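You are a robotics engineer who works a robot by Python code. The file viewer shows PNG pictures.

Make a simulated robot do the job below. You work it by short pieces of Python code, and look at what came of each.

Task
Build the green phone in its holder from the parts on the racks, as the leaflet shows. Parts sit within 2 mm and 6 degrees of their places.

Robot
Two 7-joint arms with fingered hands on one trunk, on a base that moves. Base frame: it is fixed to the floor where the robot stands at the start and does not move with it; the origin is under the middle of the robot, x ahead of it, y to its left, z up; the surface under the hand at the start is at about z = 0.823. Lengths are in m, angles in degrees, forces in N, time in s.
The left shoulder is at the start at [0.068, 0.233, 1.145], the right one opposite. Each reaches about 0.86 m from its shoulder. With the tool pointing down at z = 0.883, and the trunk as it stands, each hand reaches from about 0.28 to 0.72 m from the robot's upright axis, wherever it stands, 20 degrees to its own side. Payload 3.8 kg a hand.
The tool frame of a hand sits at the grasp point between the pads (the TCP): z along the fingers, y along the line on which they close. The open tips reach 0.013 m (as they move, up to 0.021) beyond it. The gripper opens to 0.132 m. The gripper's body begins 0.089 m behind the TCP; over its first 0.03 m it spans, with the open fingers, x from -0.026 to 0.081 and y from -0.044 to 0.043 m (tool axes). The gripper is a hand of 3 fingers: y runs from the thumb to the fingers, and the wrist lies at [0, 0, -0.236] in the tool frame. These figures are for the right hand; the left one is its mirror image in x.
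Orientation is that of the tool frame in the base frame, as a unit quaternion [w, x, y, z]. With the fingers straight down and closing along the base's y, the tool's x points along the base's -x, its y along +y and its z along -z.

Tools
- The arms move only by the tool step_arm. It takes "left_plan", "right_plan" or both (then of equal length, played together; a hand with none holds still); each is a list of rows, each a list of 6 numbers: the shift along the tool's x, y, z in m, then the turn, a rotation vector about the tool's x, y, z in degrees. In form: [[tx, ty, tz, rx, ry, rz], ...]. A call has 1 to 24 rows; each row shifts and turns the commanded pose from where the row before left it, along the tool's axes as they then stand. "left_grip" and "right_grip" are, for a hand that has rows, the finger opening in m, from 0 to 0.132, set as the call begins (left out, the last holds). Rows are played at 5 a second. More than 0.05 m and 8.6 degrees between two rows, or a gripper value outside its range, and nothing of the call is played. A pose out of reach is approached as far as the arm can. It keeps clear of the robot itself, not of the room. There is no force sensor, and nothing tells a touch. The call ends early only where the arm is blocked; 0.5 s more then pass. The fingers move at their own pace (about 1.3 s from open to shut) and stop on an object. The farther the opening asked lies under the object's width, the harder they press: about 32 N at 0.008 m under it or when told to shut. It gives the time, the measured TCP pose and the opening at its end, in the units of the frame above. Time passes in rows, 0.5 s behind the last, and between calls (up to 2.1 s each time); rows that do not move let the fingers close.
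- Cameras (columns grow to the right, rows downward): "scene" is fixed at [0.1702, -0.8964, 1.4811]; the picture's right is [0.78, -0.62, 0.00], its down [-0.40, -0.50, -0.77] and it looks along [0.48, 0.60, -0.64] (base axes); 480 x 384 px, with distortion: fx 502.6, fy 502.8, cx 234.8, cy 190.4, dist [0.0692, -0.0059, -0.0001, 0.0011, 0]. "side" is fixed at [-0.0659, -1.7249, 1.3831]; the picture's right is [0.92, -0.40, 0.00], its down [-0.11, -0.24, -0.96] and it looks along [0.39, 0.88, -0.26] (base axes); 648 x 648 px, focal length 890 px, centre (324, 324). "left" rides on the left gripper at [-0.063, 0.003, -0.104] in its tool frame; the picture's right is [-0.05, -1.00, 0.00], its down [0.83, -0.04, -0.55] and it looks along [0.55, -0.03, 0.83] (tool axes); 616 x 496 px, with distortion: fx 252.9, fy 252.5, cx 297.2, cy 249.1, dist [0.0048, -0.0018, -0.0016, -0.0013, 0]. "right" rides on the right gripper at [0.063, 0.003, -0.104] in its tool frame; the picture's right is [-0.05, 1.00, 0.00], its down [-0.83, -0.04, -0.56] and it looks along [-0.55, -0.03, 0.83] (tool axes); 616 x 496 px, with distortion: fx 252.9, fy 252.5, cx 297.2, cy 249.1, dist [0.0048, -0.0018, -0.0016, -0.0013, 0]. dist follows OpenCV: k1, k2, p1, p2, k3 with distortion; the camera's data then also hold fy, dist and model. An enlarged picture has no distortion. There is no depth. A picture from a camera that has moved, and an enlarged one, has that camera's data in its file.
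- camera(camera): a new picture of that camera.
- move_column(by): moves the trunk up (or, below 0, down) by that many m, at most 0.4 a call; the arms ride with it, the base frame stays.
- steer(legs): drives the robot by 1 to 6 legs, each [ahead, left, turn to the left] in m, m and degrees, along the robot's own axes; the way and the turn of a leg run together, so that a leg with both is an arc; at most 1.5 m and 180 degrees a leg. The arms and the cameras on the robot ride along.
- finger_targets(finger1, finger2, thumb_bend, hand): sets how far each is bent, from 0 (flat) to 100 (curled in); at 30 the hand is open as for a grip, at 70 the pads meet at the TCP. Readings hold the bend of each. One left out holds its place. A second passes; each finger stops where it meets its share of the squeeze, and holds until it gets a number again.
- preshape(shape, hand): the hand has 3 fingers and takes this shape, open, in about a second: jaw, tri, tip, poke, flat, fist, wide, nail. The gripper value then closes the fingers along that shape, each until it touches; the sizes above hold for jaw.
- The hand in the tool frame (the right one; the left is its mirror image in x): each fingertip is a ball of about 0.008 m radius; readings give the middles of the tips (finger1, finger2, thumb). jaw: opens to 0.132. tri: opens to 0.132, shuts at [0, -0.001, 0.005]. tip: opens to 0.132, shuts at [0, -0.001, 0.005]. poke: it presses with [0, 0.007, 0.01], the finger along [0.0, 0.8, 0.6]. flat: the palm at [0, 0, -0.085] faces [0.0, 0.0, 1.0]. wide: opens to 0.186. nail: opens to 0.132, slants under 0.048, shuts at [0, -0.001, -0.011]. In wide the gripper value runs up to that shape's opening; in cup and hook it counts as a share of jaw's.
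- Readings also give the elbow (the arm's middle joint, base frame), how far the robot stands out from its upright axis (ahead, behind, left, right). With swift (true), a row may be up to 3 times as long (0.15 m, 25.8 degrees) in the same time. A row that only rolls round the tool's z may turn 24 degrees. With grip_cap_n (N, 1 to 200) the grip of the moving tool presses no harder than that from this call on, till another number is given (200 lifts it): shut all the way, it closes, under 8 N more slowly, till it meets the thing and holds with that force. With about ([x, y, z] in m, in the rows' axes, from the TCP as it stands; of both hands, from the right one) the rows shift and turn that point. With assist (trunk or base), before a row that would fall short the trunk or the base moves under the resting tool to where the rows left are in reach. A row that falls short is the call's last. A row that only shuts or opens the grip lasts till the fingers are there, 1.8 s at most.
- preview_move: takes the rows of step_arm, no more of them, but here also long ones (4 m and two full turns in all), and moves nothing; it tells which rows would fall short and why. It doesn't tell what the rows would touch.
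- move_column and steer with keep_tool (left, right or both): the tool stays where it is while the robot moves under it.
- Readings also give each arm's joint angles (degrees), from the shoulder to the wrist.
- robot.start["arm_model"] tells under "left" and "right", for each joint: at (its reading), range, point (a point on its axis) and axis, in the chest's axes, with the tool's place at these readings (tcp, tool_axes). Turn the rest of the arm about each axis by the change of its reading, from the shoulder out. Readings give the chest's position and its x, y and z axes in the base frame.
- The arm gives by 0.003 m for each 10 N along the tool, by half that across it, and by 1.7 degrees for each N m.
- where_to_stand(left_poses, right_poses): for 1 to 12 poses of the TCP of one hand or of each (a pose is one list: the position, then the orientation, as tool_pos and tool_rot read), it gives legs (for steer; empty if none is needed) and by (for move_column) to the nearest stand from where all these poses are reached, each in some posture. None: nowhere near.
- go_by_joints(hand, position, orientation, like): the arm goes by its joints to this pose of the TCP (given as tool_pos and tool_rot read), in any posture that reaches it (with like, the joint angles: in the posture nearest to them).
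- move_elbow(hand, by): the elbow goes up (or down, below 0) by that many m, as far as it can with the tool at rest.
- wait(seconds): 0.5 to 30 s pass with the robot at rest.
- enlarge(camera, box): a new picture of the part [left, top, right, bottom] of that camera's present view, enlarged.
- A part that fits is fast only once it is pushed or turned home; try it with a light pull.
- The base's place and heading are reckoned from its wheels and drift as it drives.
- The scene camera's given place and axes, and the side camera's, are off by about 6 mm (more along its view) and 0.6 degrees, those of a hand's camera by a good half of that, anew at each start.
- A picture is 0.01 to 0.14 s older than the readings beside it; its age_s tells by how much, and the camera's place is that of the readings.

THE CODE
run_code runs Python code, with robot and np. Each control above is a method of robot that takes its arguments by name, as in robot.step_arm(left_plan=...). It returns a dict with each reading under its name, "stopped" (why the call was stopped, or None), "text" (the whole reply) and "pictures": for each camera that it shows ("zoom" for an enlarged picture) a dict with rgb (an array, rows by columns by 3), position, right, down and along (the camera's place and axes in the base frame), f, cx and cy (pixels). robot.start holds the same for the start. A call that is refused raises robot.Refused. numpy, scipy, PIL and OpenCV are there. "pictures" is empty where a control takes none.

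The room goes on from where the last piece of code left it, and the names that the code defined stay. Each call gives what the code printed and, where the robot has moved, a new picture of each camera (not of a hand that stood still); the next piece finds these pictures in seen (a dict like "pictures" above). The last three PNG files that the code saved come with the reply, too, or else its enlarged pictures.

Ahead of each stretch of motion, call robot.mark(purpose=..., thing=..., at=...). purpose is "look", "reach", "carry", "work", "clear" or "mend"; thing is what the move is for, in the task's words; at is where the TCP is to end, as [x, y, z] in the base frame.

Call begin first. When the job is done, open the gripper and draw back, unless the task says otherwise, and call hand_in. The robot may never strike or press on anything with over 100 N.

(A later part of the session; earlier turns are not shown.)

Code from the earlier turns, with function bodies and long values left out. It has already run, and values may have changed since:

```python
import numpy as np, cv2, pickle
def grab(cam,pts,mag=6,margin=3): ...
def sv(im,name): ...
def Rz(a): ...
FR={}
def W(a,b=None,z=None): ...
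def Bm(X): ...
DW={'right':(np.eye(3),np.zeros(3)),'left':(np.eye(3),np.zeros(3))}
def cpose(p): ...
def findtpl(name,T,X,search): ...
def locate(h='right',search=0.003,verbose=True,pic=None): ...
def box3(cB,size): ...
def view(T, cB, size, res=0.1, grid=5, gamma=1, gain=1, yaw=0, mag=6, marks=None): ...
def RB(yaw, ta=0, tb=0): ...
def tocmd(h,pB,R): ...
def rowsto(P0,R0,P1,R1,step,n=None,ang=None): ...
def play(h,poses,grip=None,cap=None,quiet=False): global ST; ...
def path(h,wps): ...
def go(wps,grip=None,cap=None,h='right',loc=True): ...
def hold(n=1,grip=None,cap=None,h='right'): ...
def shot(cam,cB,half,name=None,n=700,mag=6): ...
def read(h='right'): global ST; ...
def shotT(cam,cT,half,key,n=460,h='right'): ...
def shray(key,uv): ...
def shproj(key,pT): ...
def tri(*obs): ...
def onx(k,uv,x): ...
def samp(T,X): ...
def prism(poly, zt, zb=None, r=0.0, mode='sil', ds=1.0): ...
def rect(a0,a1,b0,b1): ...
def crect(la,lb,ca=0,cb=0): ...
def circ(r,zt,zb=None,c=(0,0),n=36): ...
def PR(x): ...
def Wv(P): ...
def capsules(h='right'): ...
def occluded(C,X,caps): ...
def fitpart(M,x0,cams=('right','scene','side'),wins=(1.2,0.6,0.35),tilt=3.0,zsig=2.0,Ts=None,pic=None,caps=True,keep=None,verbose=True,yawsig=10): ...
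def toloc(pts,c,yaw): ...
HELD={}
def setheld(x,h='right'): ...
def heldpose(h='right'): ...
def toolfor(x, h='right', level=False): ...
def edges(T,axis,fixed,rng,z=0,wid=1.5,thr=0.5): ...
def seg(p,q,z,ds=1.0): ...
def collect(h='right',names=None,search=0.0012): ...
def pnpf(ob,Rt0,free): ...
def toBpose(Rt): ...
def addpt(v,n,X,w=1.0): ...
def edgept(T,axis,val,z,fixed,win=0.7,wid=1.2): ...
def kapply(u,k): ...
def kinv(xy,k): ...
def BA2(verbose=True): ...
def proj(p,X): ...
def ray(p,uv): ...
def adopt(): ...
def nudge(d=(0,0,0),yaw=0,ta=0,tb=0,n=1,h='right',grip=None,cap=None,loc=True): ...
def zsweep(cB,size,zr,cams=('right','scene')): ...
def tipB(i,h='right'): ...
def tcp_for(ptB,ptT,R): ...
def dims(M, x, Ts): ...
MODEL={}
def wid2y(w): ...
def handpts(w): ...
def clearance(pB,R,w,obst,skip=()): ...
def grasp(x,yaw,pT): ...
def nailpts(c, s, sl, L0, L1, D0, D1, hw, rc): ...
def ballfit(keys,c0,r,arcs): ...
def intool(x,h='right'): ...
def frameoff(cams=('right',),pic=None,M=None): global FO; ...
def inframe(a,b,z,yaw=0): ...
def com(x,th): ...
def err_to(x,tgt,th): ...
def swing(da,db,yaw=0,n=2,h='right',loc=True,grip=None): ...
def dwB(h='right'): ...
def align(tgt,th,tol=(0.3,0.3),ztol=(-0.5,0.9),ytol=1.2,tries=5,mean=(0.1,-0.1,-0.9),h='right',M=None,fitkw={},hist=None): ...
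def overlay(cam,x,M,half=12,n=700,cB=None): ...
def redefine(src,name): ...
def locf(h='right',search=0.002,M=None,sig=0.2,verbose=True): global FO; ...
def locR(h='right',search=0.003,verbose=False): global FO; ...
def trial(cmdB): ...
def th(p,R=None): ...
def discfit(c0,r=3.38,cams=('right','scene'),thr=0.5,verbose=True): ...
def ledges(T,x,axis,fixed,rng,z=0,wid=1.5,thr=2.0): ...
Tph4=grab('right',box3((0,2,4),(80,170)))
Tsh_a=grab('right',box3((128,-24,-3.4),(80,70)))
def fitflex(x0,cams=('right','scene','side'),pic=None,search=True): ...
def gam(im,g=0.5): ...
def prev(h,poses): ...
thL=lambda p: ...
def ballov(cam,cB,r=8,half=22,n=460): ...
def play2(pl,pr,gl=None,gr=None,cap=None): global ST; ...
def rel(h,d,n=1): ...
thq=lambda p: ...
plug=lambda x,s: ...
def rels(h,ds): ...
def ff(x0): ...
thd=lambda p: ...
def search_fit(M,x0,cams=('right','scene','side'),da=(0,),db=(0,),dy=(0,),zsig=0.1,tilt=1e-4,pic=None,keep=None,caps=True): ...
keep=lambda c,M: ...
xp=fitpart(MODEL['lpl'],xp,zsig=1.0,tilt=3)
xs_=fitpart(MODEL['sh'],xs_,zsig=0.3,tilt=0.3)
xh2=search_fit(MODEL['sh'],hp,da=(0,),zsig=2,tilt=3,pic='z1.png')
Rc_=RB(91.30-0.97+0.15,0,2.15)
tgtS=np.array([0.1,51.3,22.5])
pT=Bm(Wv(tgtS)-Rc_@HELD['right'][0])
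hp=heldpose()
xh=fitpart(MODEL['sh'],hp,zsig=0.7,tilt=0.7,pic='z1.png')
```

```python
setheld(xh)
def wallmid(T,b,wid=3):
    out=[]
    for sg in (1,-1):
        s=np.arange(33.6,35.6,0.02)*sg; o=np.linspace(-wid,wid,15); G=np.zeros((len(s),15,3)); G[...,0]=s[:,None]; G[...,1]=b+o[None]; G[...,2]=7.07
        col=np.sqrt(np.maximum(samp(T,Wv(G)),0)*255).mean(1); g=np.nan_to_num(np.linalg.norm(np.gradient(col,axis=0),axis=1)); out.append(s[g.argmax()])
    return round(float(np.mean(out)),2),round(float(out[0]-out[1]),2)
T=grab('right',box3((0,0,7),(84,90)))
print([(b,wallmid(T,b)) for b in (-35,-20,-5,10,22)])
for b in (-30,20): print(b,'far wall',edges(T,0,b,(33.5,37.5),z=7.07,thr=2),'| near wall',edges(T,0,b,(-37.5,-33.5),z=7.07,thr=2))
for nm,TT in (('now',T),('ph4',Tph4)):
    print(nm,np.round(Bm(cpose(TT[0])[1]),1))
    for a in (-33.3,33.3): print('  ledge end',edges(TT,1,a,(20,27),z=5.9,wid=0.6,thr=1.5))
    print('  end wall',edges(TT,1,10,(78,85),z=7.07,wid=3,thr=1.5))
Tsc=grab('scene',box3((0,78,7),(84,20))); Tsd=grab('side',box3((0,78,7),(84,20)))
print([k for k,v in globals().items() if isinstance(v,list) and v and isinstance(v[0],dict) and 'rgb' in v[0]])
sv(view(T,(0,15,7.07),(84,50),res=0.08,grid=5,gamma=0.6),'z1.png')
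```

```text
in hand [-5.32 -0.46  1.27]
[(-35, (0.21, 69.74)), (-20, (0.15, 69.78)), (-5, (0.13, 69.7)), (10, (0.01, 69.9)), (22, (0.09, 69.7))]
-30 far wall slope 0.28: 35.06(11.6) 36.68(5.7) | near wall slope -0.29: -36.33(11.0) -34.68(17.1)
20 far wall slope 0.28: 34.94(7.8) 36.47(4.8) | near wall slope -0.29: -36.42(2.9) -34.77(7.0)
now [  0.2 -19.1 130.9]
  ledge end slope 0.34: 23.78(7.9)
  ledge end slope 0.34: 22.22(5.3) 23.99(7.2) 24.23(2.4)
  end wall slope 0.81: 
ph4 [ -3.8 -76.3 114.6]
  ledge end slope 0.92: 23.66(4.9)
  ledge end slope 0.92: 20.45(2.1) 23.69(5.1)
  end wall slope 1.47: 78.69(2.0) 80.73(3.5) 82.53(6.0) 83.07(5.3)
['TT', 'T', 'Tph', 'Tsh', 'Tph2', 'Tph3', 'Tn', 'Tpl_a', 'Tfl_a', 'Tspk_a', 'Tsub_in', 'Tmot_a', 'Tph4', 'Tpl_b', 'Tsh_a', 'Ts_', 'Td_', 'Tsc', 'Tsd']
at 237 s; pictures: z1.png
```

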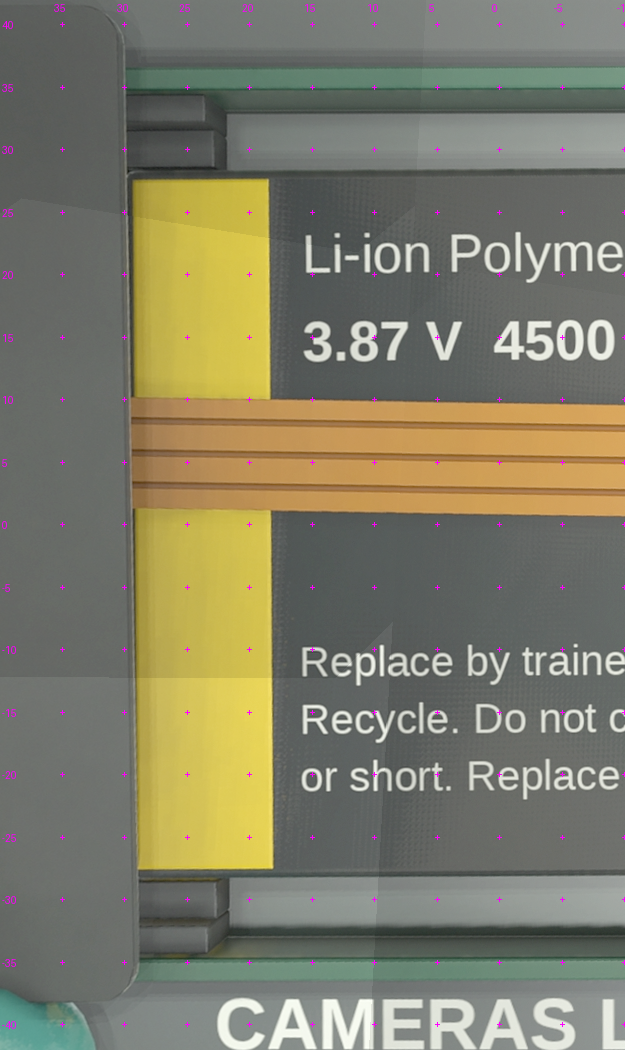

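```python
play('right',rels('right',[(-0.3,0,-1.7),(-0.5,0,-3.3)]))
def meas_sh():
    loc2(); x=fitpart(MODEL['sh'],heldpose(),zsig=0.5,tilt=0.5); setheld(x)
    T=grab('right',box3((0,-5,7),(84,70))); w=[wallmid(T,b)[0] for b in (-35,-20,-5,10,20)]; k=np.polyfit((-35,-20,-5,10,20),w,1)
    print('wall mid at 52: %.2f'%(np.mean(w)-0.0022*58),w,'tips',[np.round(tipB(i),1) for i in range(3)]); return x
xh=meas_sh()
sv(np.hstack([gam(shot('side',(-36,36,10),14)),gam(shot('side',(38,46,12),14))]),'z2.png')
```

```text
t 237.5 stop None B [-0.75 45.98 22.25] cmd [ 0.69 45.29 21.91] roterr [-0.04  0.04  0.  ] w 0.0647 bend [50.0, 51.0, 50.0] tips [[0.0119, 0.0403, 0.0055], [-0.0121, 0.0398, 0.0044], [-0.0003, -0.0415, 0.0048]] q [95.4, 70.5, -75.9, 98.3, -86.0, 82.3, 54.5] chest [0.0266, 0.0005, 1.1218]
true TCP B [ 0.1  46.85 21.01] yaw 90.51 tilt(b,a) 2.17 0.06 | true-cmd [-0.59  1.56 -0.9 ] | sd [0.08 0.04 0.14] B4:1.2 L2:0.5 C1:0.5 C2:0.6 T1:0.3 T2:0.8
part a,b,z [ 0.47 52.25 19.7 ] yaw 0.20 tilt(a,b) -0.28 -1.86 sd [0.04 0.05 0.05 0.08 0.06 0.11] [('right', 179, 0.039), ('scene', 144, 0.125), ('side', 143, 0.041)]
in hand [-5.39 -0.47  1.3 ]
wall mid at 52: 0.02 [0.23, 0.15, 0.16, 0.02, 0.18] tips [array([-40.3,  34.6,  17. ]), array([-39.9,  58.6,  18.1]), array([41.4, 47.5, 14.6])]
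at 238 s; pictures: scene, right, side, z2.png
```

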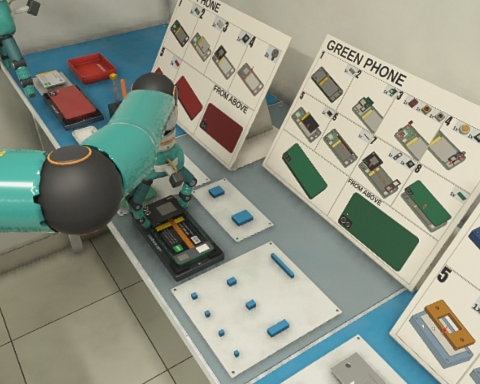

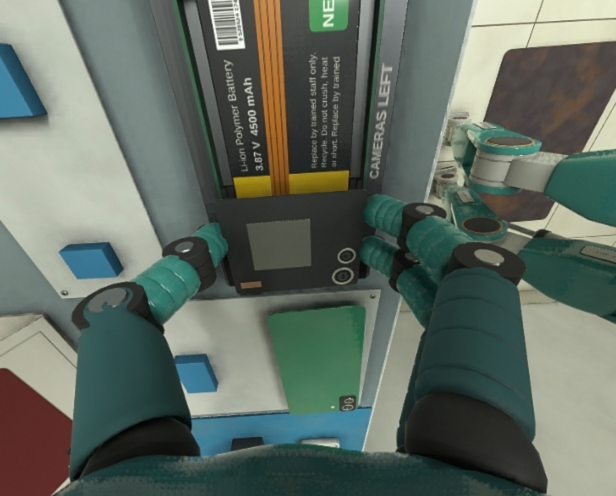

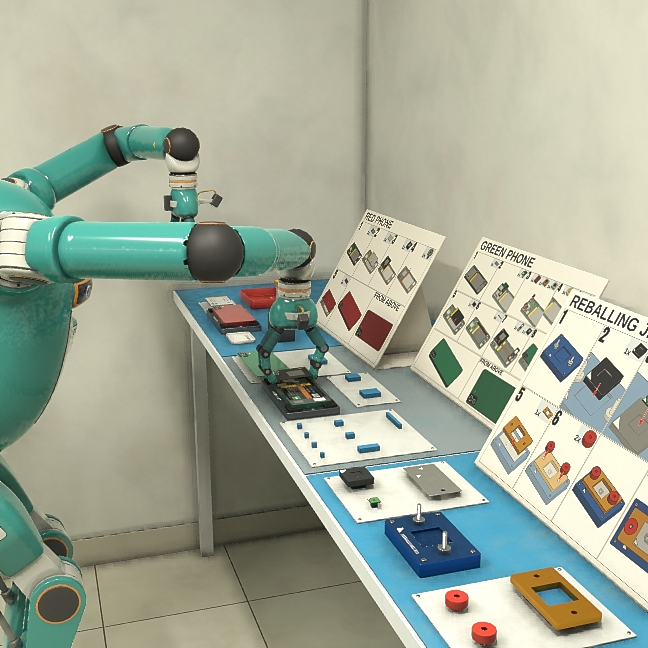

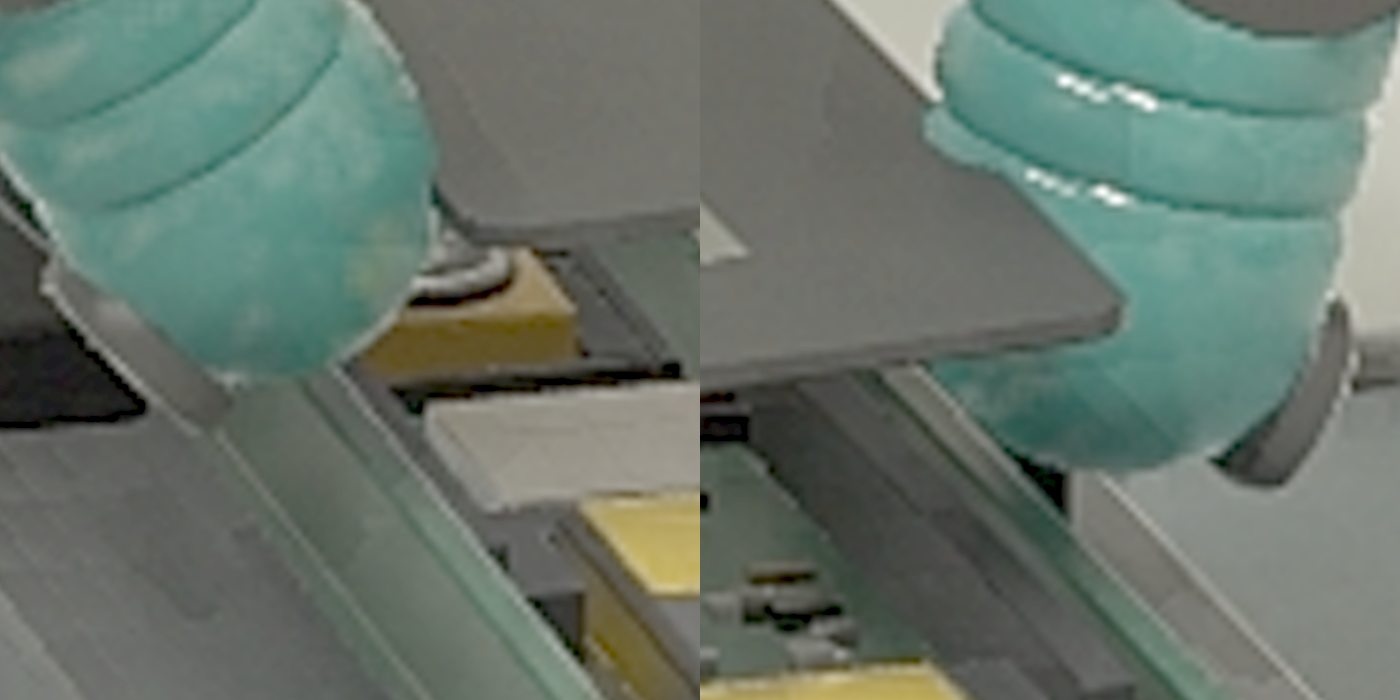

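```python
nudge((-0.25,-0.65,-0.2),loc=False)
xh=meas_sh()
```

```text
t 237.9 stop None B [-1.68 46.19 21.35] cmd [ 0.44 44.64 21.71] roterr [-0.04  0.04  0.  ] w 0.0647 bend [50.0, 51.0, 50.0] tips [[0.0119, 0.0403, 0.0055], [-0.0121, 0.0398, 0.0044], [-0.0003, -0.0415, 0.0048]] q [95.3, 70.7, -75.9, 98.5, -86.0, 82.2, 54.5] chest [0.0265, 0.0005, 1.1218]
true TCP B [-0.5  46.16 20.88] yaw 90.52 tilt(b,a) 2.17 0.05 | true-cmd [-0.94  1.52 -0.82] | sd [0.08 0.04 0.14] B4:1.1 L2:0.6 C1:0.3 C2:0.5 T1:0.1 T2:0.8
part a,b,z [-0.11 51.57 19.54] yaw 0.21 tilt(a,b) -0.25 -1.89 sd [0.05 0.05 0.06 0.09 0.06 0.11] [('right', 179, 0.037), ('scene', 144, 0.133), ('side', 143, 0.044)]
in hand [-5.41 -0.48  1.33]
wall mid at 52: 0.06 [0.25, 0.2, 0.16, 0.13, 0.19] tips [array([-40.9,  33.9,  16.9]), array([-40.5,  57.9,  18. ]), array([40.8, 46.8, 14.5])]
at 238 s; pictures: scene, side, 6031_zoom.png, 6032_zoom.png, 6033_zoom.png
```

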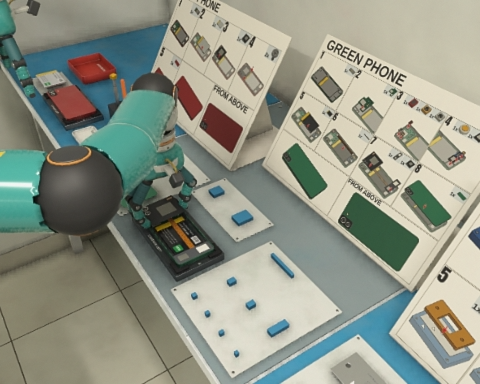

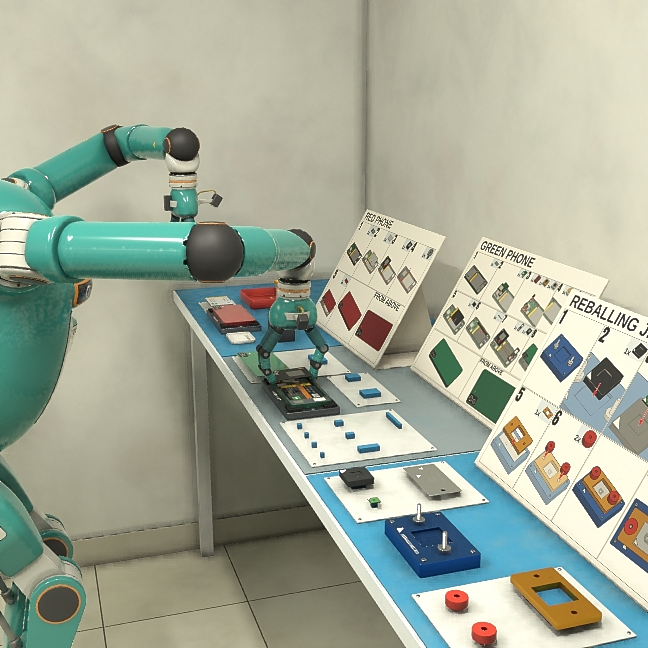

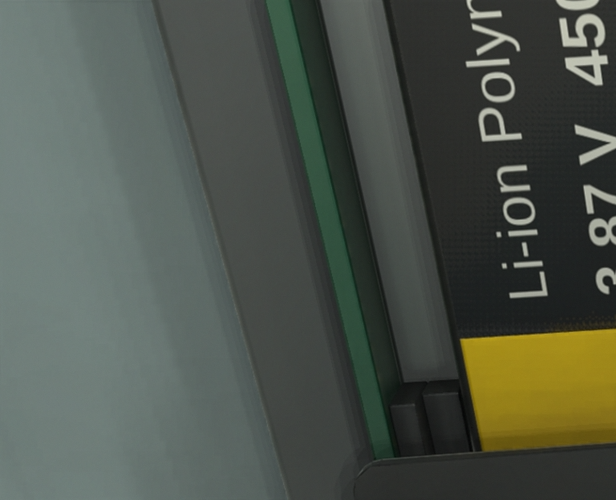

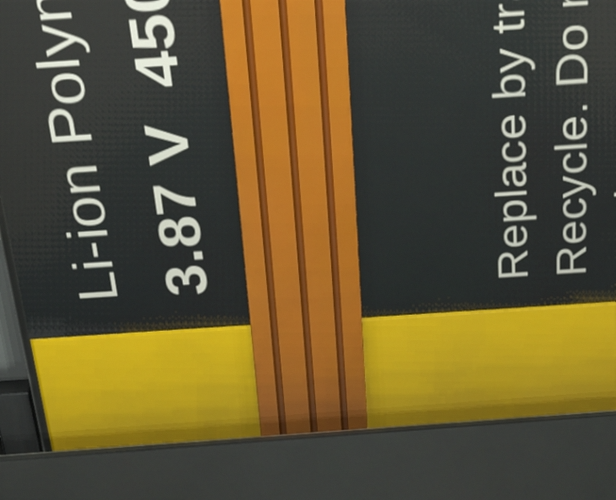

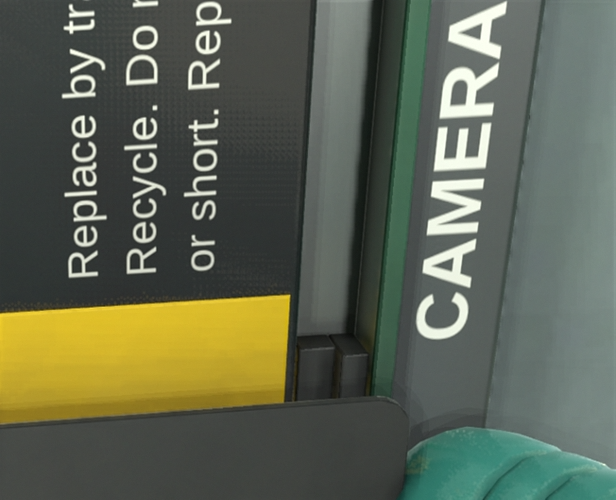

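```python
robot.mark(purpose='clear',thing='upper shield plate',at=[float(v) for v in W((-0.5,46.2,21))])
hold(1,grip=0.088,cap=200)
loc2()
xsp=search_fit(MODEL['sh'],[0,51.6,6.85,0.15,0,0],da=(-1.5,0,1.5),db=(-1.5,0,1.5),zsig=1.5,tilt=3,pic='z1.png')
sv(np.hstack([gam(shot('side',(0,45,7),42)),gam(shot('right',(0,50,7),44))]),'z2.png')
```

```text
t 239.3 stop None B [-1.67 46.09 21.45] cmd [ 0.44 44.64 21.71] roterr [-0.04  0.04  0.  ] w 0.0868 bend [44.0, 44.0, 44.0] tips [[0.0118, 0.0513, 0.0051], [-0.0115, 0.0516, 0.0046], [-0.0001, -0.0533, 0.004]] q [95.4, 70.7, -75.9, 98.5, -86.0, 82.2, 54.4] chest [0.0265, 0.0005, 1.1218]
true TCP B [-0.46 46.05 20.98] yaw 90.52 tilt(b,a) 2.16 0.08 | true-cmd [-0.9   1.41 -0.73] | sd [0.08 0.04 0.14] B4:1.1 L2:0.6 C1:0.3 C2:0.5 T1:0.2 T2:0.7
part a,b,z [ 0.08 50.75  7.52] yaw -0.05 tilt(a,b) -0.28 -0.10 sd [0.03 0.04 0.04 0.07 0.06 0.08] [('right', 226, 0.07), ('scene', 199, 0.163), ('side', 218, 0.106)]
at 239 s; pictures: scene, right, side, z1.png, z2.png
```

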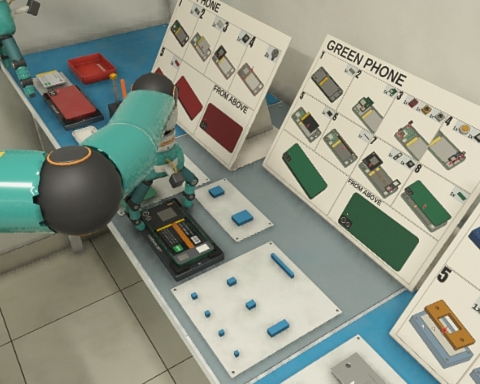

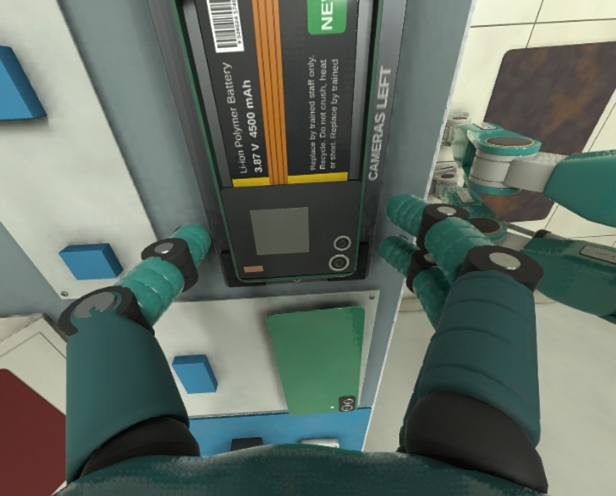

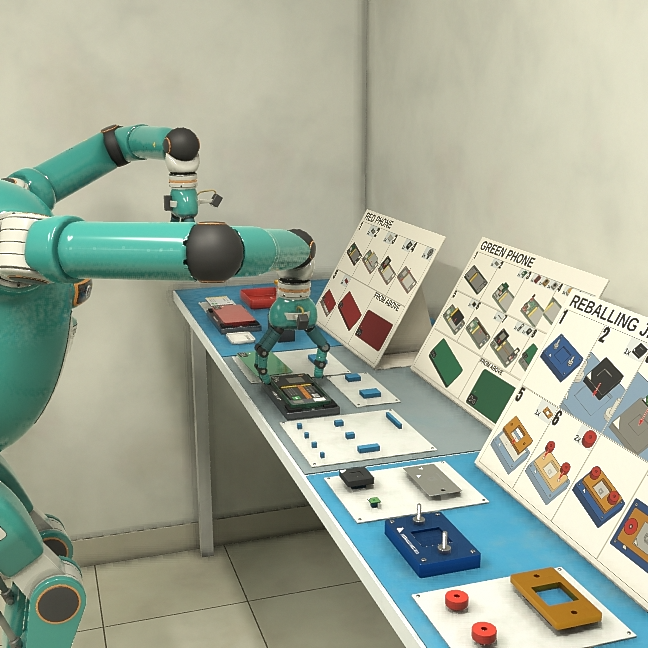

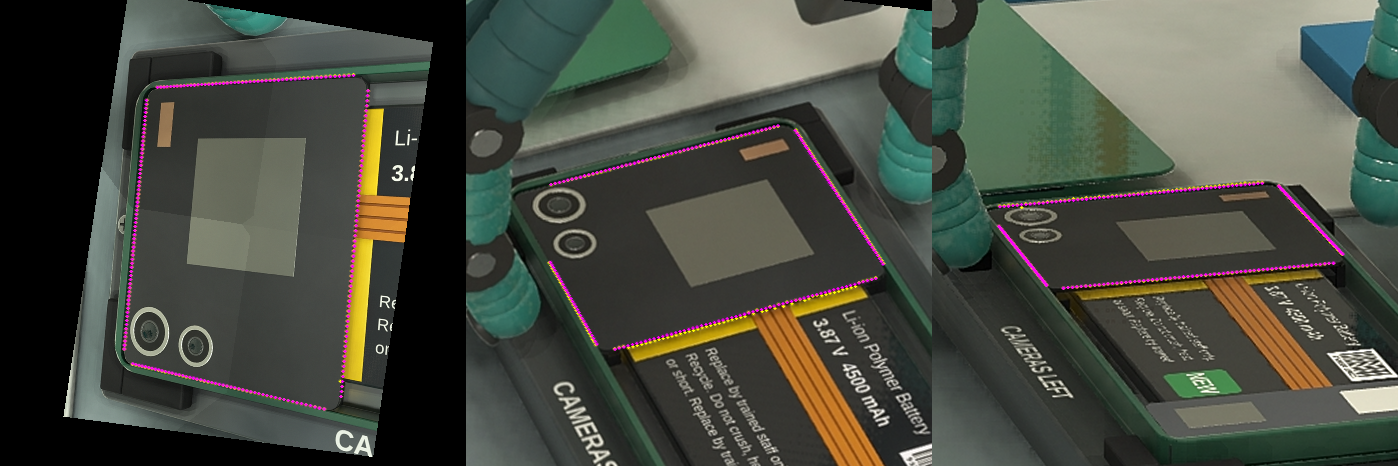

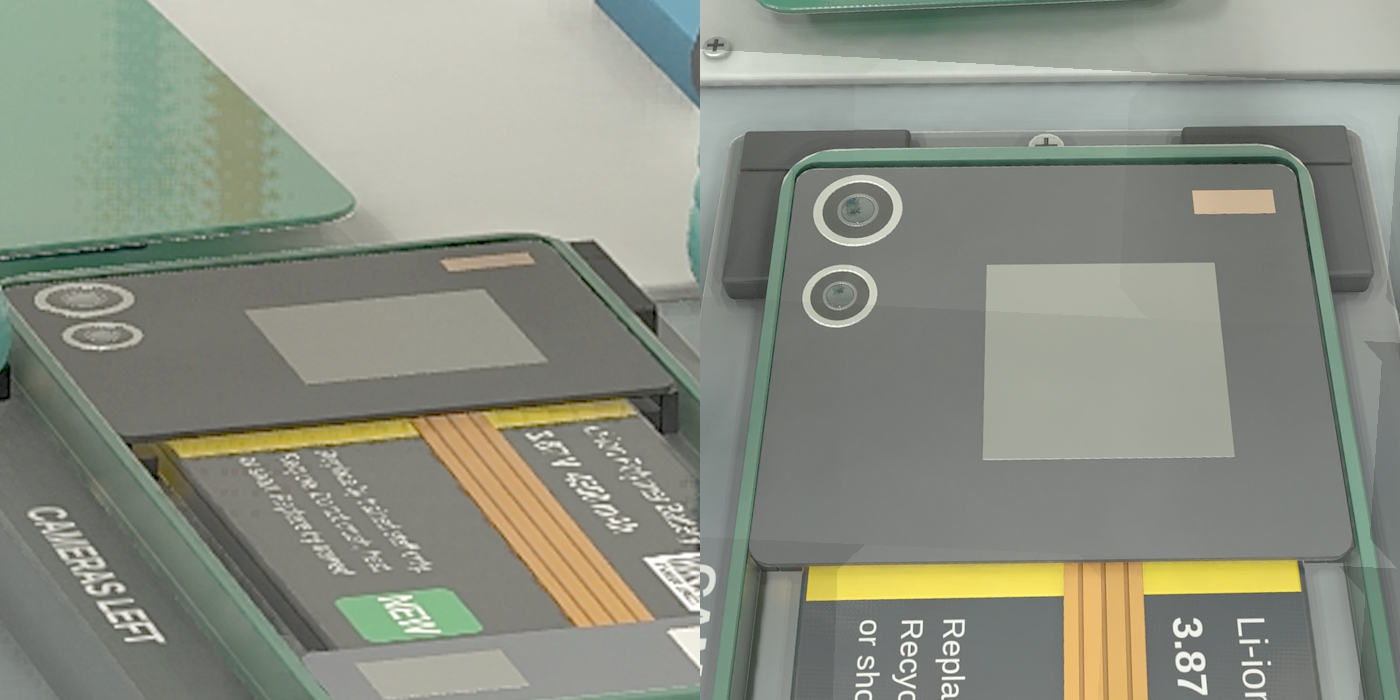

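```python
x0=np.array([130.32,-23.28,-3.6,0,0,0])
print(ledges(Tsh_a,x0,0,0,(-12,28)),'|',ledges(Tsh_a,x0,1,8,(-22,20)))
T=grab('right',box3((0,50,7),(84,76)))
xx=xsp.copy(); xx[2]=6.85; xx[4:]=0
print(ledges(T,xx,0,0,(-12,28)),'|',ledges(T,xx,1,8,(-32,34)))
print(ledges(T,xx,0,-15,(-38,-32)),'|',ledges(T,xx,0,-15,(32,38)))
```

```text
slope 0.22: -7.98(5.8) 22.20(5.8) | slope 1.87: -15.67(4.1) 12.44(3.3)
slope 0.07: -8.28(10.8) 2.37(4.6) 21.75(10.4) | slope 0.59: -28.52(7.3) -28.19(7.5) -15.74(12.0) -15.50(3.2) -7.55(2.0) 12.43(8.0) 28.99(8.6) 30.25(8.2) 32.23(3.8) 32.56(6.8)
slope -0.28: -36.59(5.2) -34.73(9.2) | slope 0.30: 34.31(11.5) 34.88(13.9) 36.38(4.5) 37.49(2.0)
at 239 s; pictures: 6089_zoom.png, 6090_zoom.png, 6091_zoom.png
```

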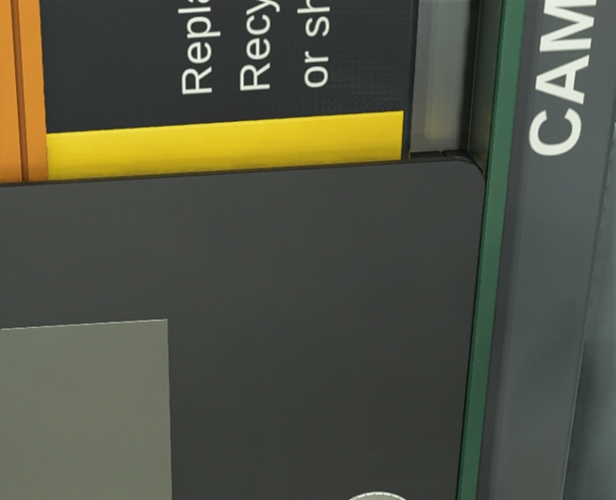

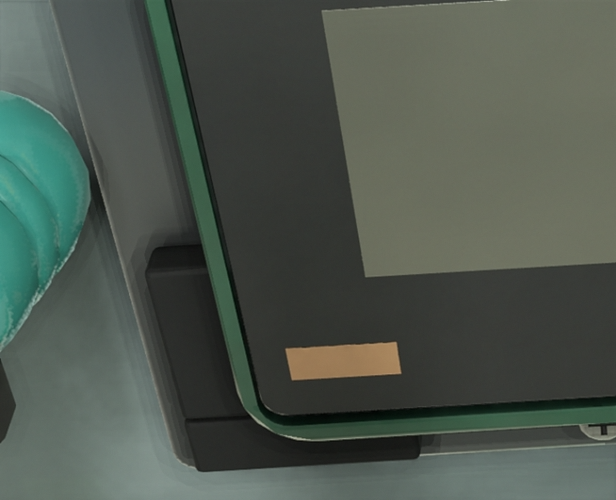

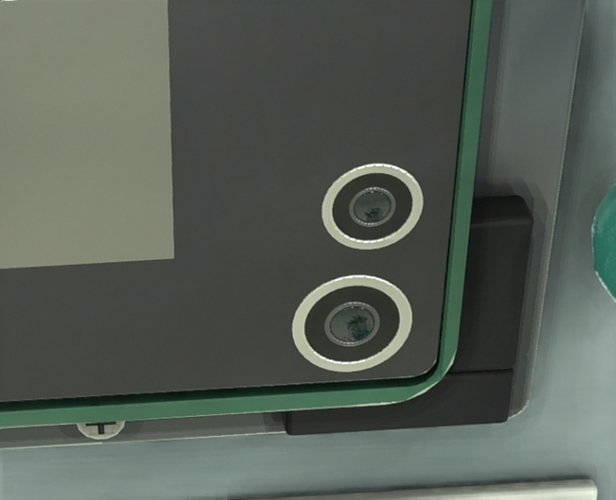

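```python
Msq=prism(rect(-8.0,22.1,-15.7,12.4),0,0)
Mlens=np.vstack([Msq])
for cams in (('right','side'),('right','scene'),('right','scene','side')):
    fitpart(Msq,[-0.15,50.9,7.0,0,0,0],cams=cams,tilt=1e-4,zsig=3,wins=(1.2,0.6,0.35))
Mlp=np.vstack([prism(rect(-7,7,-27.8,-7.8),0,0)])
xp=fitpart(MODEL['lpl'],xp,cams=('scene','side'),tilt=1e-4,zsig=2)
sv(np.hstack([gam(shot('side',(-30,25,7),9)),gam(shot('side',(30,25,7),9))]),'z1.png')
sv(np.hstack([gam(shot('scene',(-30,25,7),9)),gam(shot('scene',(30,25,7),9))]),'z2.png')
sv(np.hstack([gam(shot('right',(-30,25,7),9)),gam(shot('right',(30,25,7),9))]),'z3.png')
```

```text
part a,b,z [-0.22 50.77  6.78] yaw 0.03 tilt(a,b) 0.00 -0.00 sd [0.02 0.05 0.06 0.12 0.   0.  ] [('right', 108, 0.009), ('side', 108, 0.054)]
part a,b,z [-0.22 50.74  6.83] yaw 0.03 tilt(a,b) 0.00 -0.00 sd [0.03 0.07 0.1  0.12 0.   0.  ] [('right', 108, 0.009), ('scene', 108, 0.056)]
part a,b,z [-0.21 50.76  6.8 ] yaw 0.03 tilt(a,b) 0.00 -0.00 sd [0.02 0.05 0.06 0.12 0.   0.  ] [('right', 108, 0.01), ('scene', 108, 0.058), ('side', 108, 0.052)]
part a,b,z [  0.68 -65.25   6.58] yaw 90.16 tilt(a,b) 0.00 0.25 sd [0.08 0.12 0.08 0.19 0.   0.  ] [('scene', 158, 0.121), ('side', 157, 0.093)]
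at 239 s; pictures: z1.png, z2.png, z3.png
```

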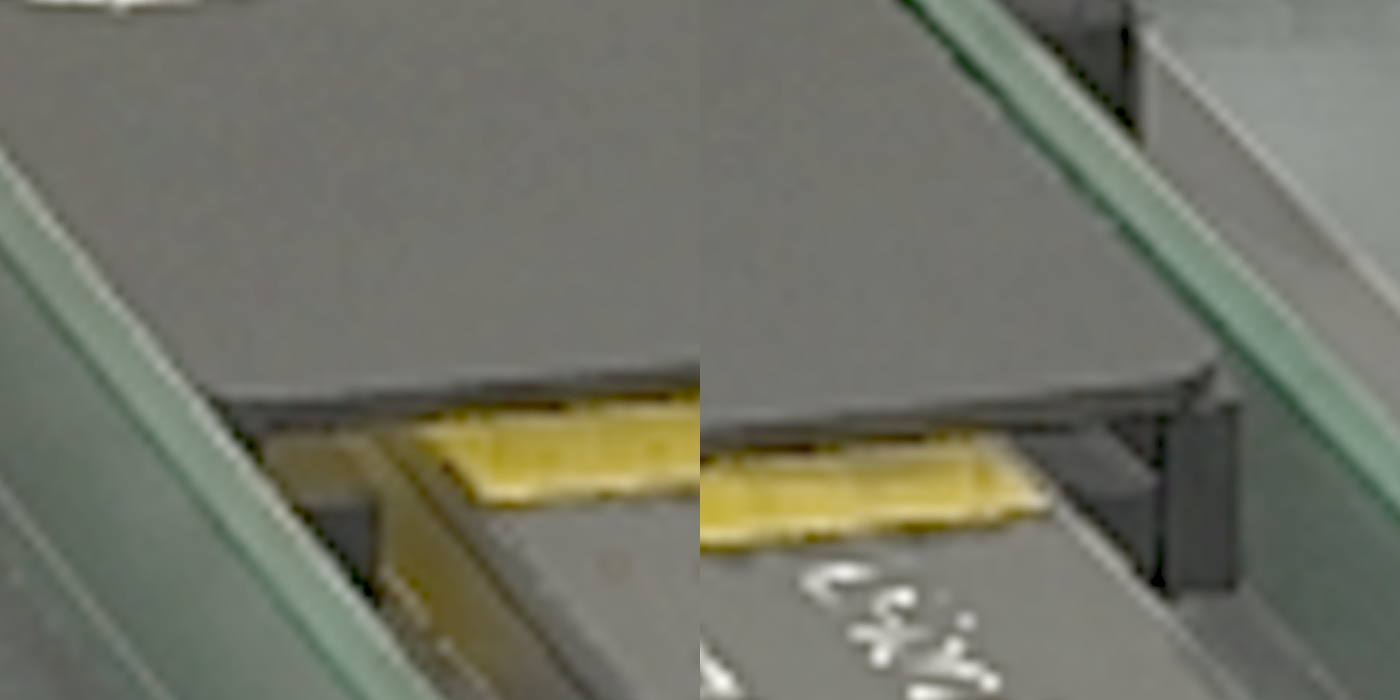

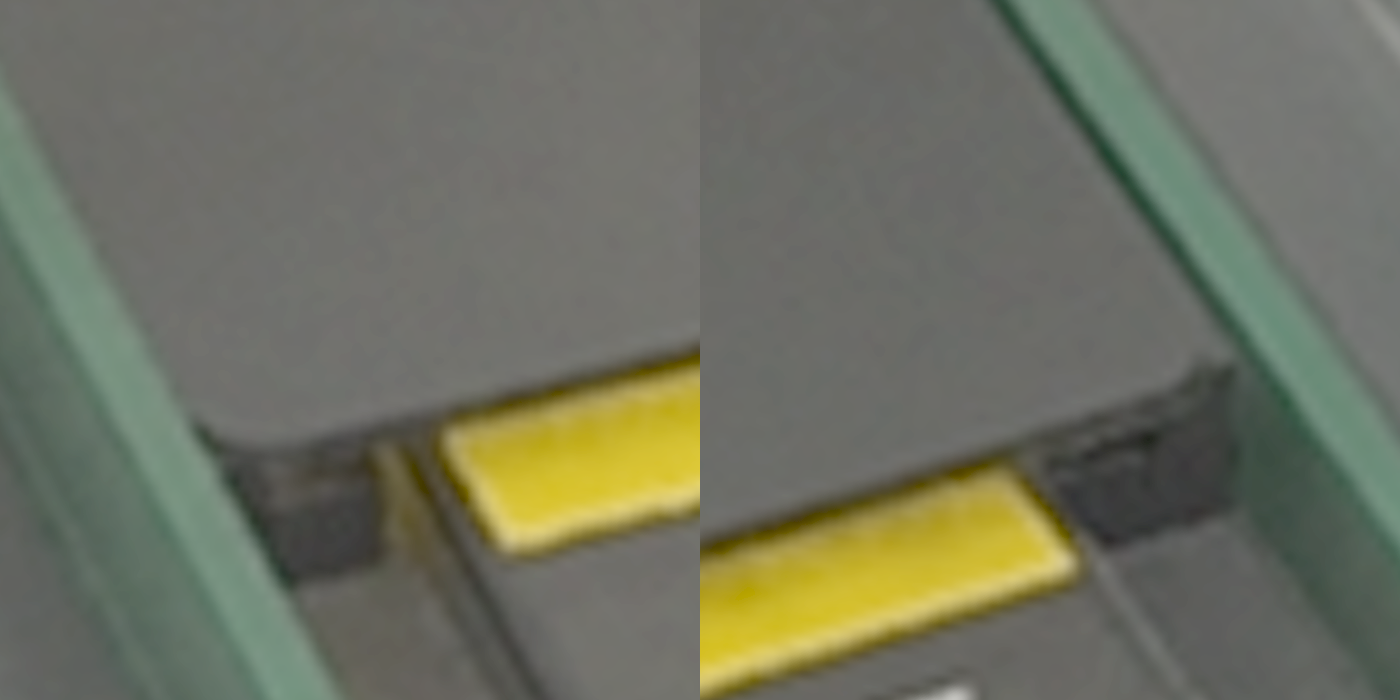

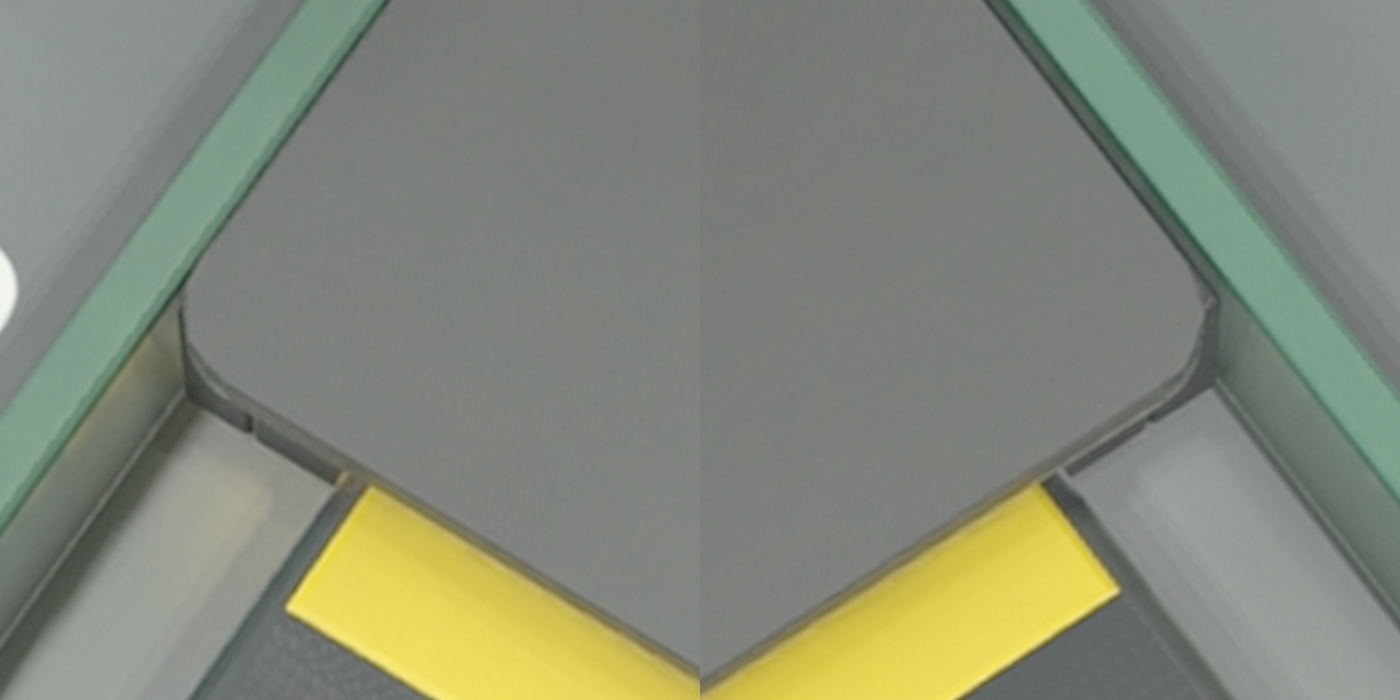

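```python
MODEL['cov']=prism(crect(74.0,162.6),0,-1.0,r=7)
xc=search_fit(MODEL['cov'],[-21,205.5,-3.1,2.7],da=(-1.5,0,1.5),db=(-1.5,0,1.5),zsig=1.5,tilt=0.3,pic='z1.png')
dims(MODEL['cov'],xc,LASTTS)
sv(np.hstack([gam(shot('right',(-45,128,-4),12)),gam(shot('right',(12,130,-4),12))]),'z2.png')
sv(np.hstack([gam(shot('side',(-48,128,-4),12)),gam(shot('side',(12,130,-4),12))]),'z3.png')
```

```text
part a,b,z [-22.92 203.99  -2.5 ] yaw 2.51 tilt(a,b) -0.16 -0.38 sd [0.08 0.13 0.08 0.08 0.03 0.11] [('right', 150, 0.046), ('scene', 33, 0.115), ('side', 252, 0.108)]
    right {(0, -1, np.float64(81.3)): 0.08, (1, 0, np.float64(37.0)): -0.04, (0, 1, np.float64(81.3)): -0.14, (-1, 0, np.float64(37.0)): -0.12}
    scene {(0, -1, np.float64(81.3)): -0.14, (1, 0, np.float64(37.0)): -0.04, (0, 1, np.float64(81.3)): 0.18, (-1, 0, np.float64(37.0)): -0.08}
    side {(0, -1, np.float64(81.3)): 0.14, (1, 0, np.float64(37.0)): -0.04, (0, 1, np.float64(81.3)): -0.08, (-1, 0, np.float64(37.0)): -0.08}
at 239 s; pictures: z1.png, z2.png, z3.png
```

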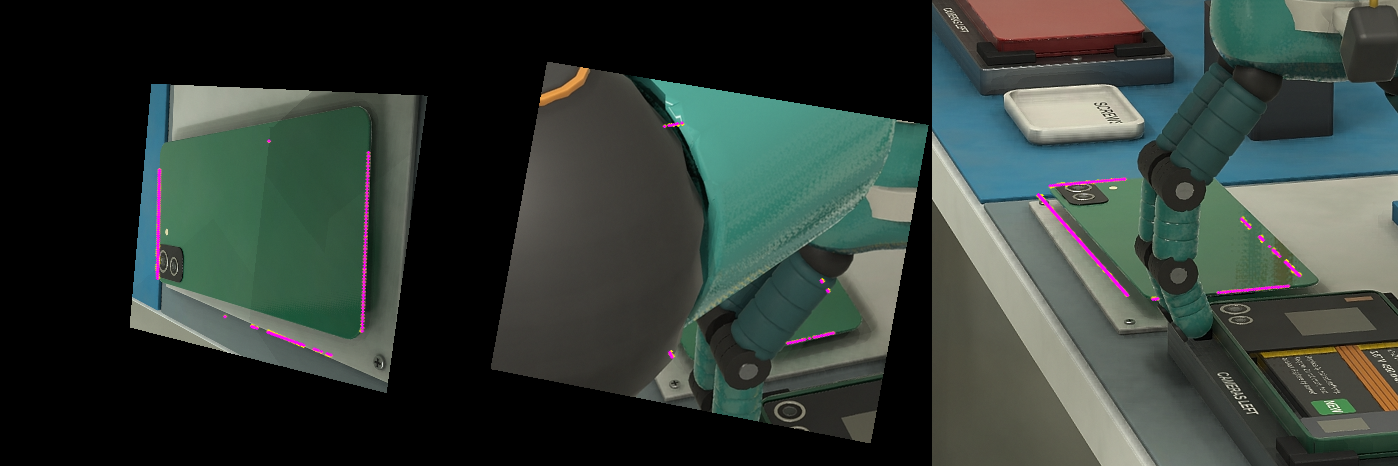

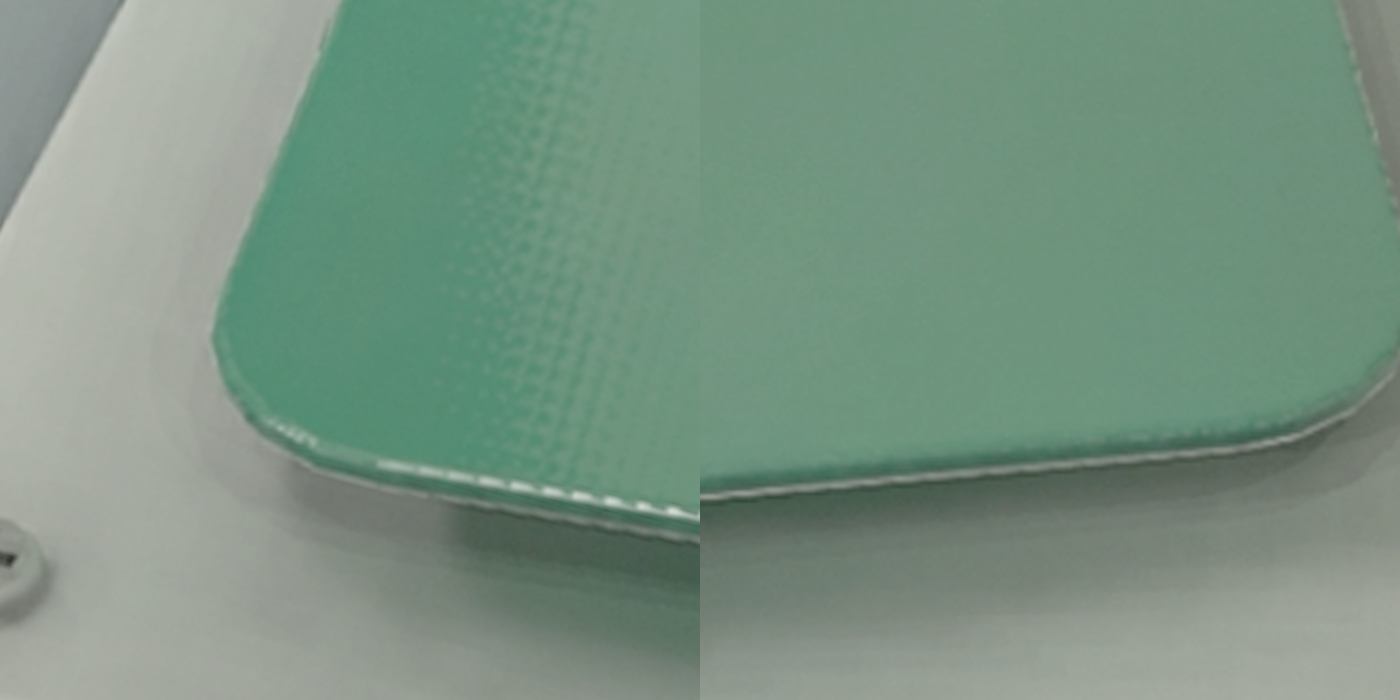

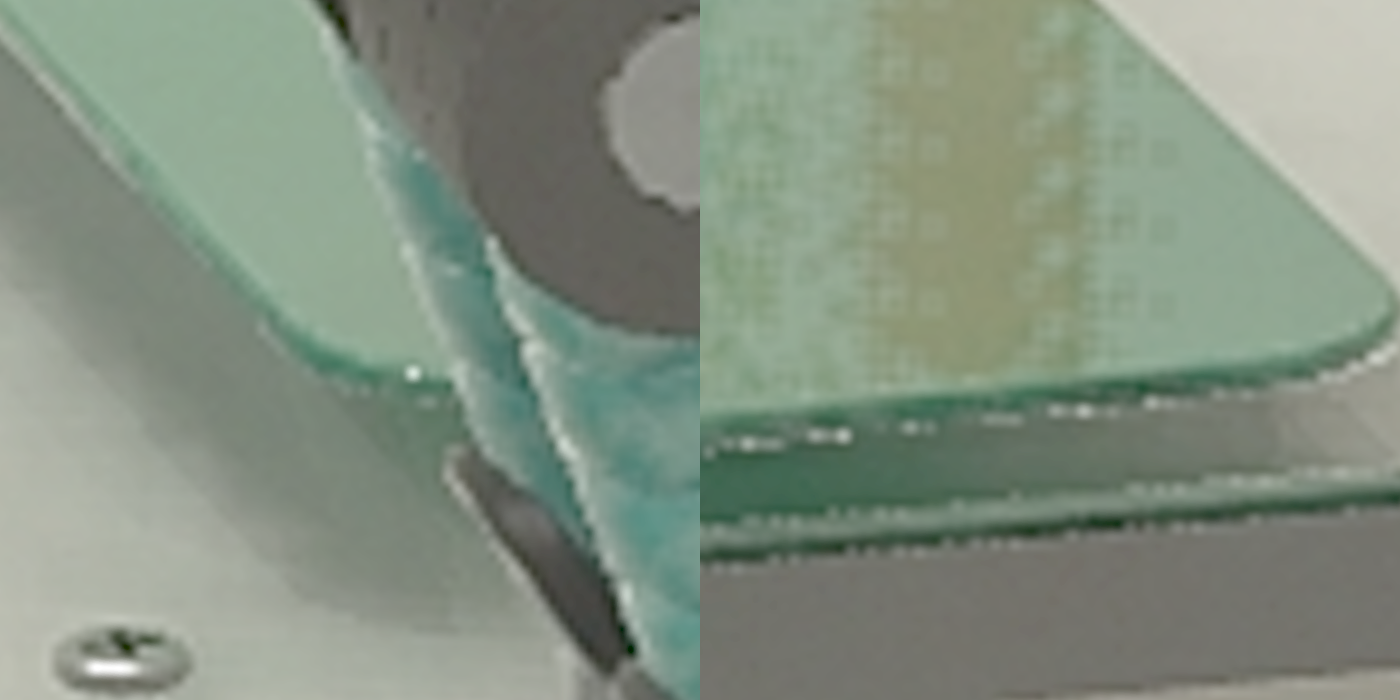

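```python
MODEL['cov']=prism(crect(73.2,162.3),0,-1.0,r=7)
xc=search_fit(MODEL['cov'],[-17,204.5,-3.1,2.7],cams=('right','side'),da=(-4,-2,0,2,4),db=(0,),dy=(-1.5,0,1.5),zsig=0.5,tilt=0.2,pic='z1.png')
dims(MODEL['cov'],xc,LASTTS)
T=grab('right',box3((-17,204,-3),(100,190)))
sv(view(T,(-17,204,-3.1),(110,200),res=0.16,grid=10,gamma=0.7),'z2.png')
```

```text
part a,b,z [-15.4  204.98  -3.46] yaw 2.79 tilt(a,b) 0.35 -0.50 sd [0.03 0.12 0.06 0.03 0.03 0.06] [('right', 277, 0.058), ('side', 353, 0.115)]
    right {(0, -1, np.float64(81.15)): 0.14, (1, 0, np.float64(36.6)): -0.02, (0, 1, np.float64(81.15)): -0.07, (-1, 0, np.float64(36.6)): 0.02}
    side {(0, -1, np.float64(81.15)): -0.2, (1, 0, np.float64(36.6)): -0.12, (0, 1, np.float64(81.15)): 0.13, (-1, 0, np.float64(36.6)): 0.24}
at 239 s; pictures: z1.png, z2.png
```

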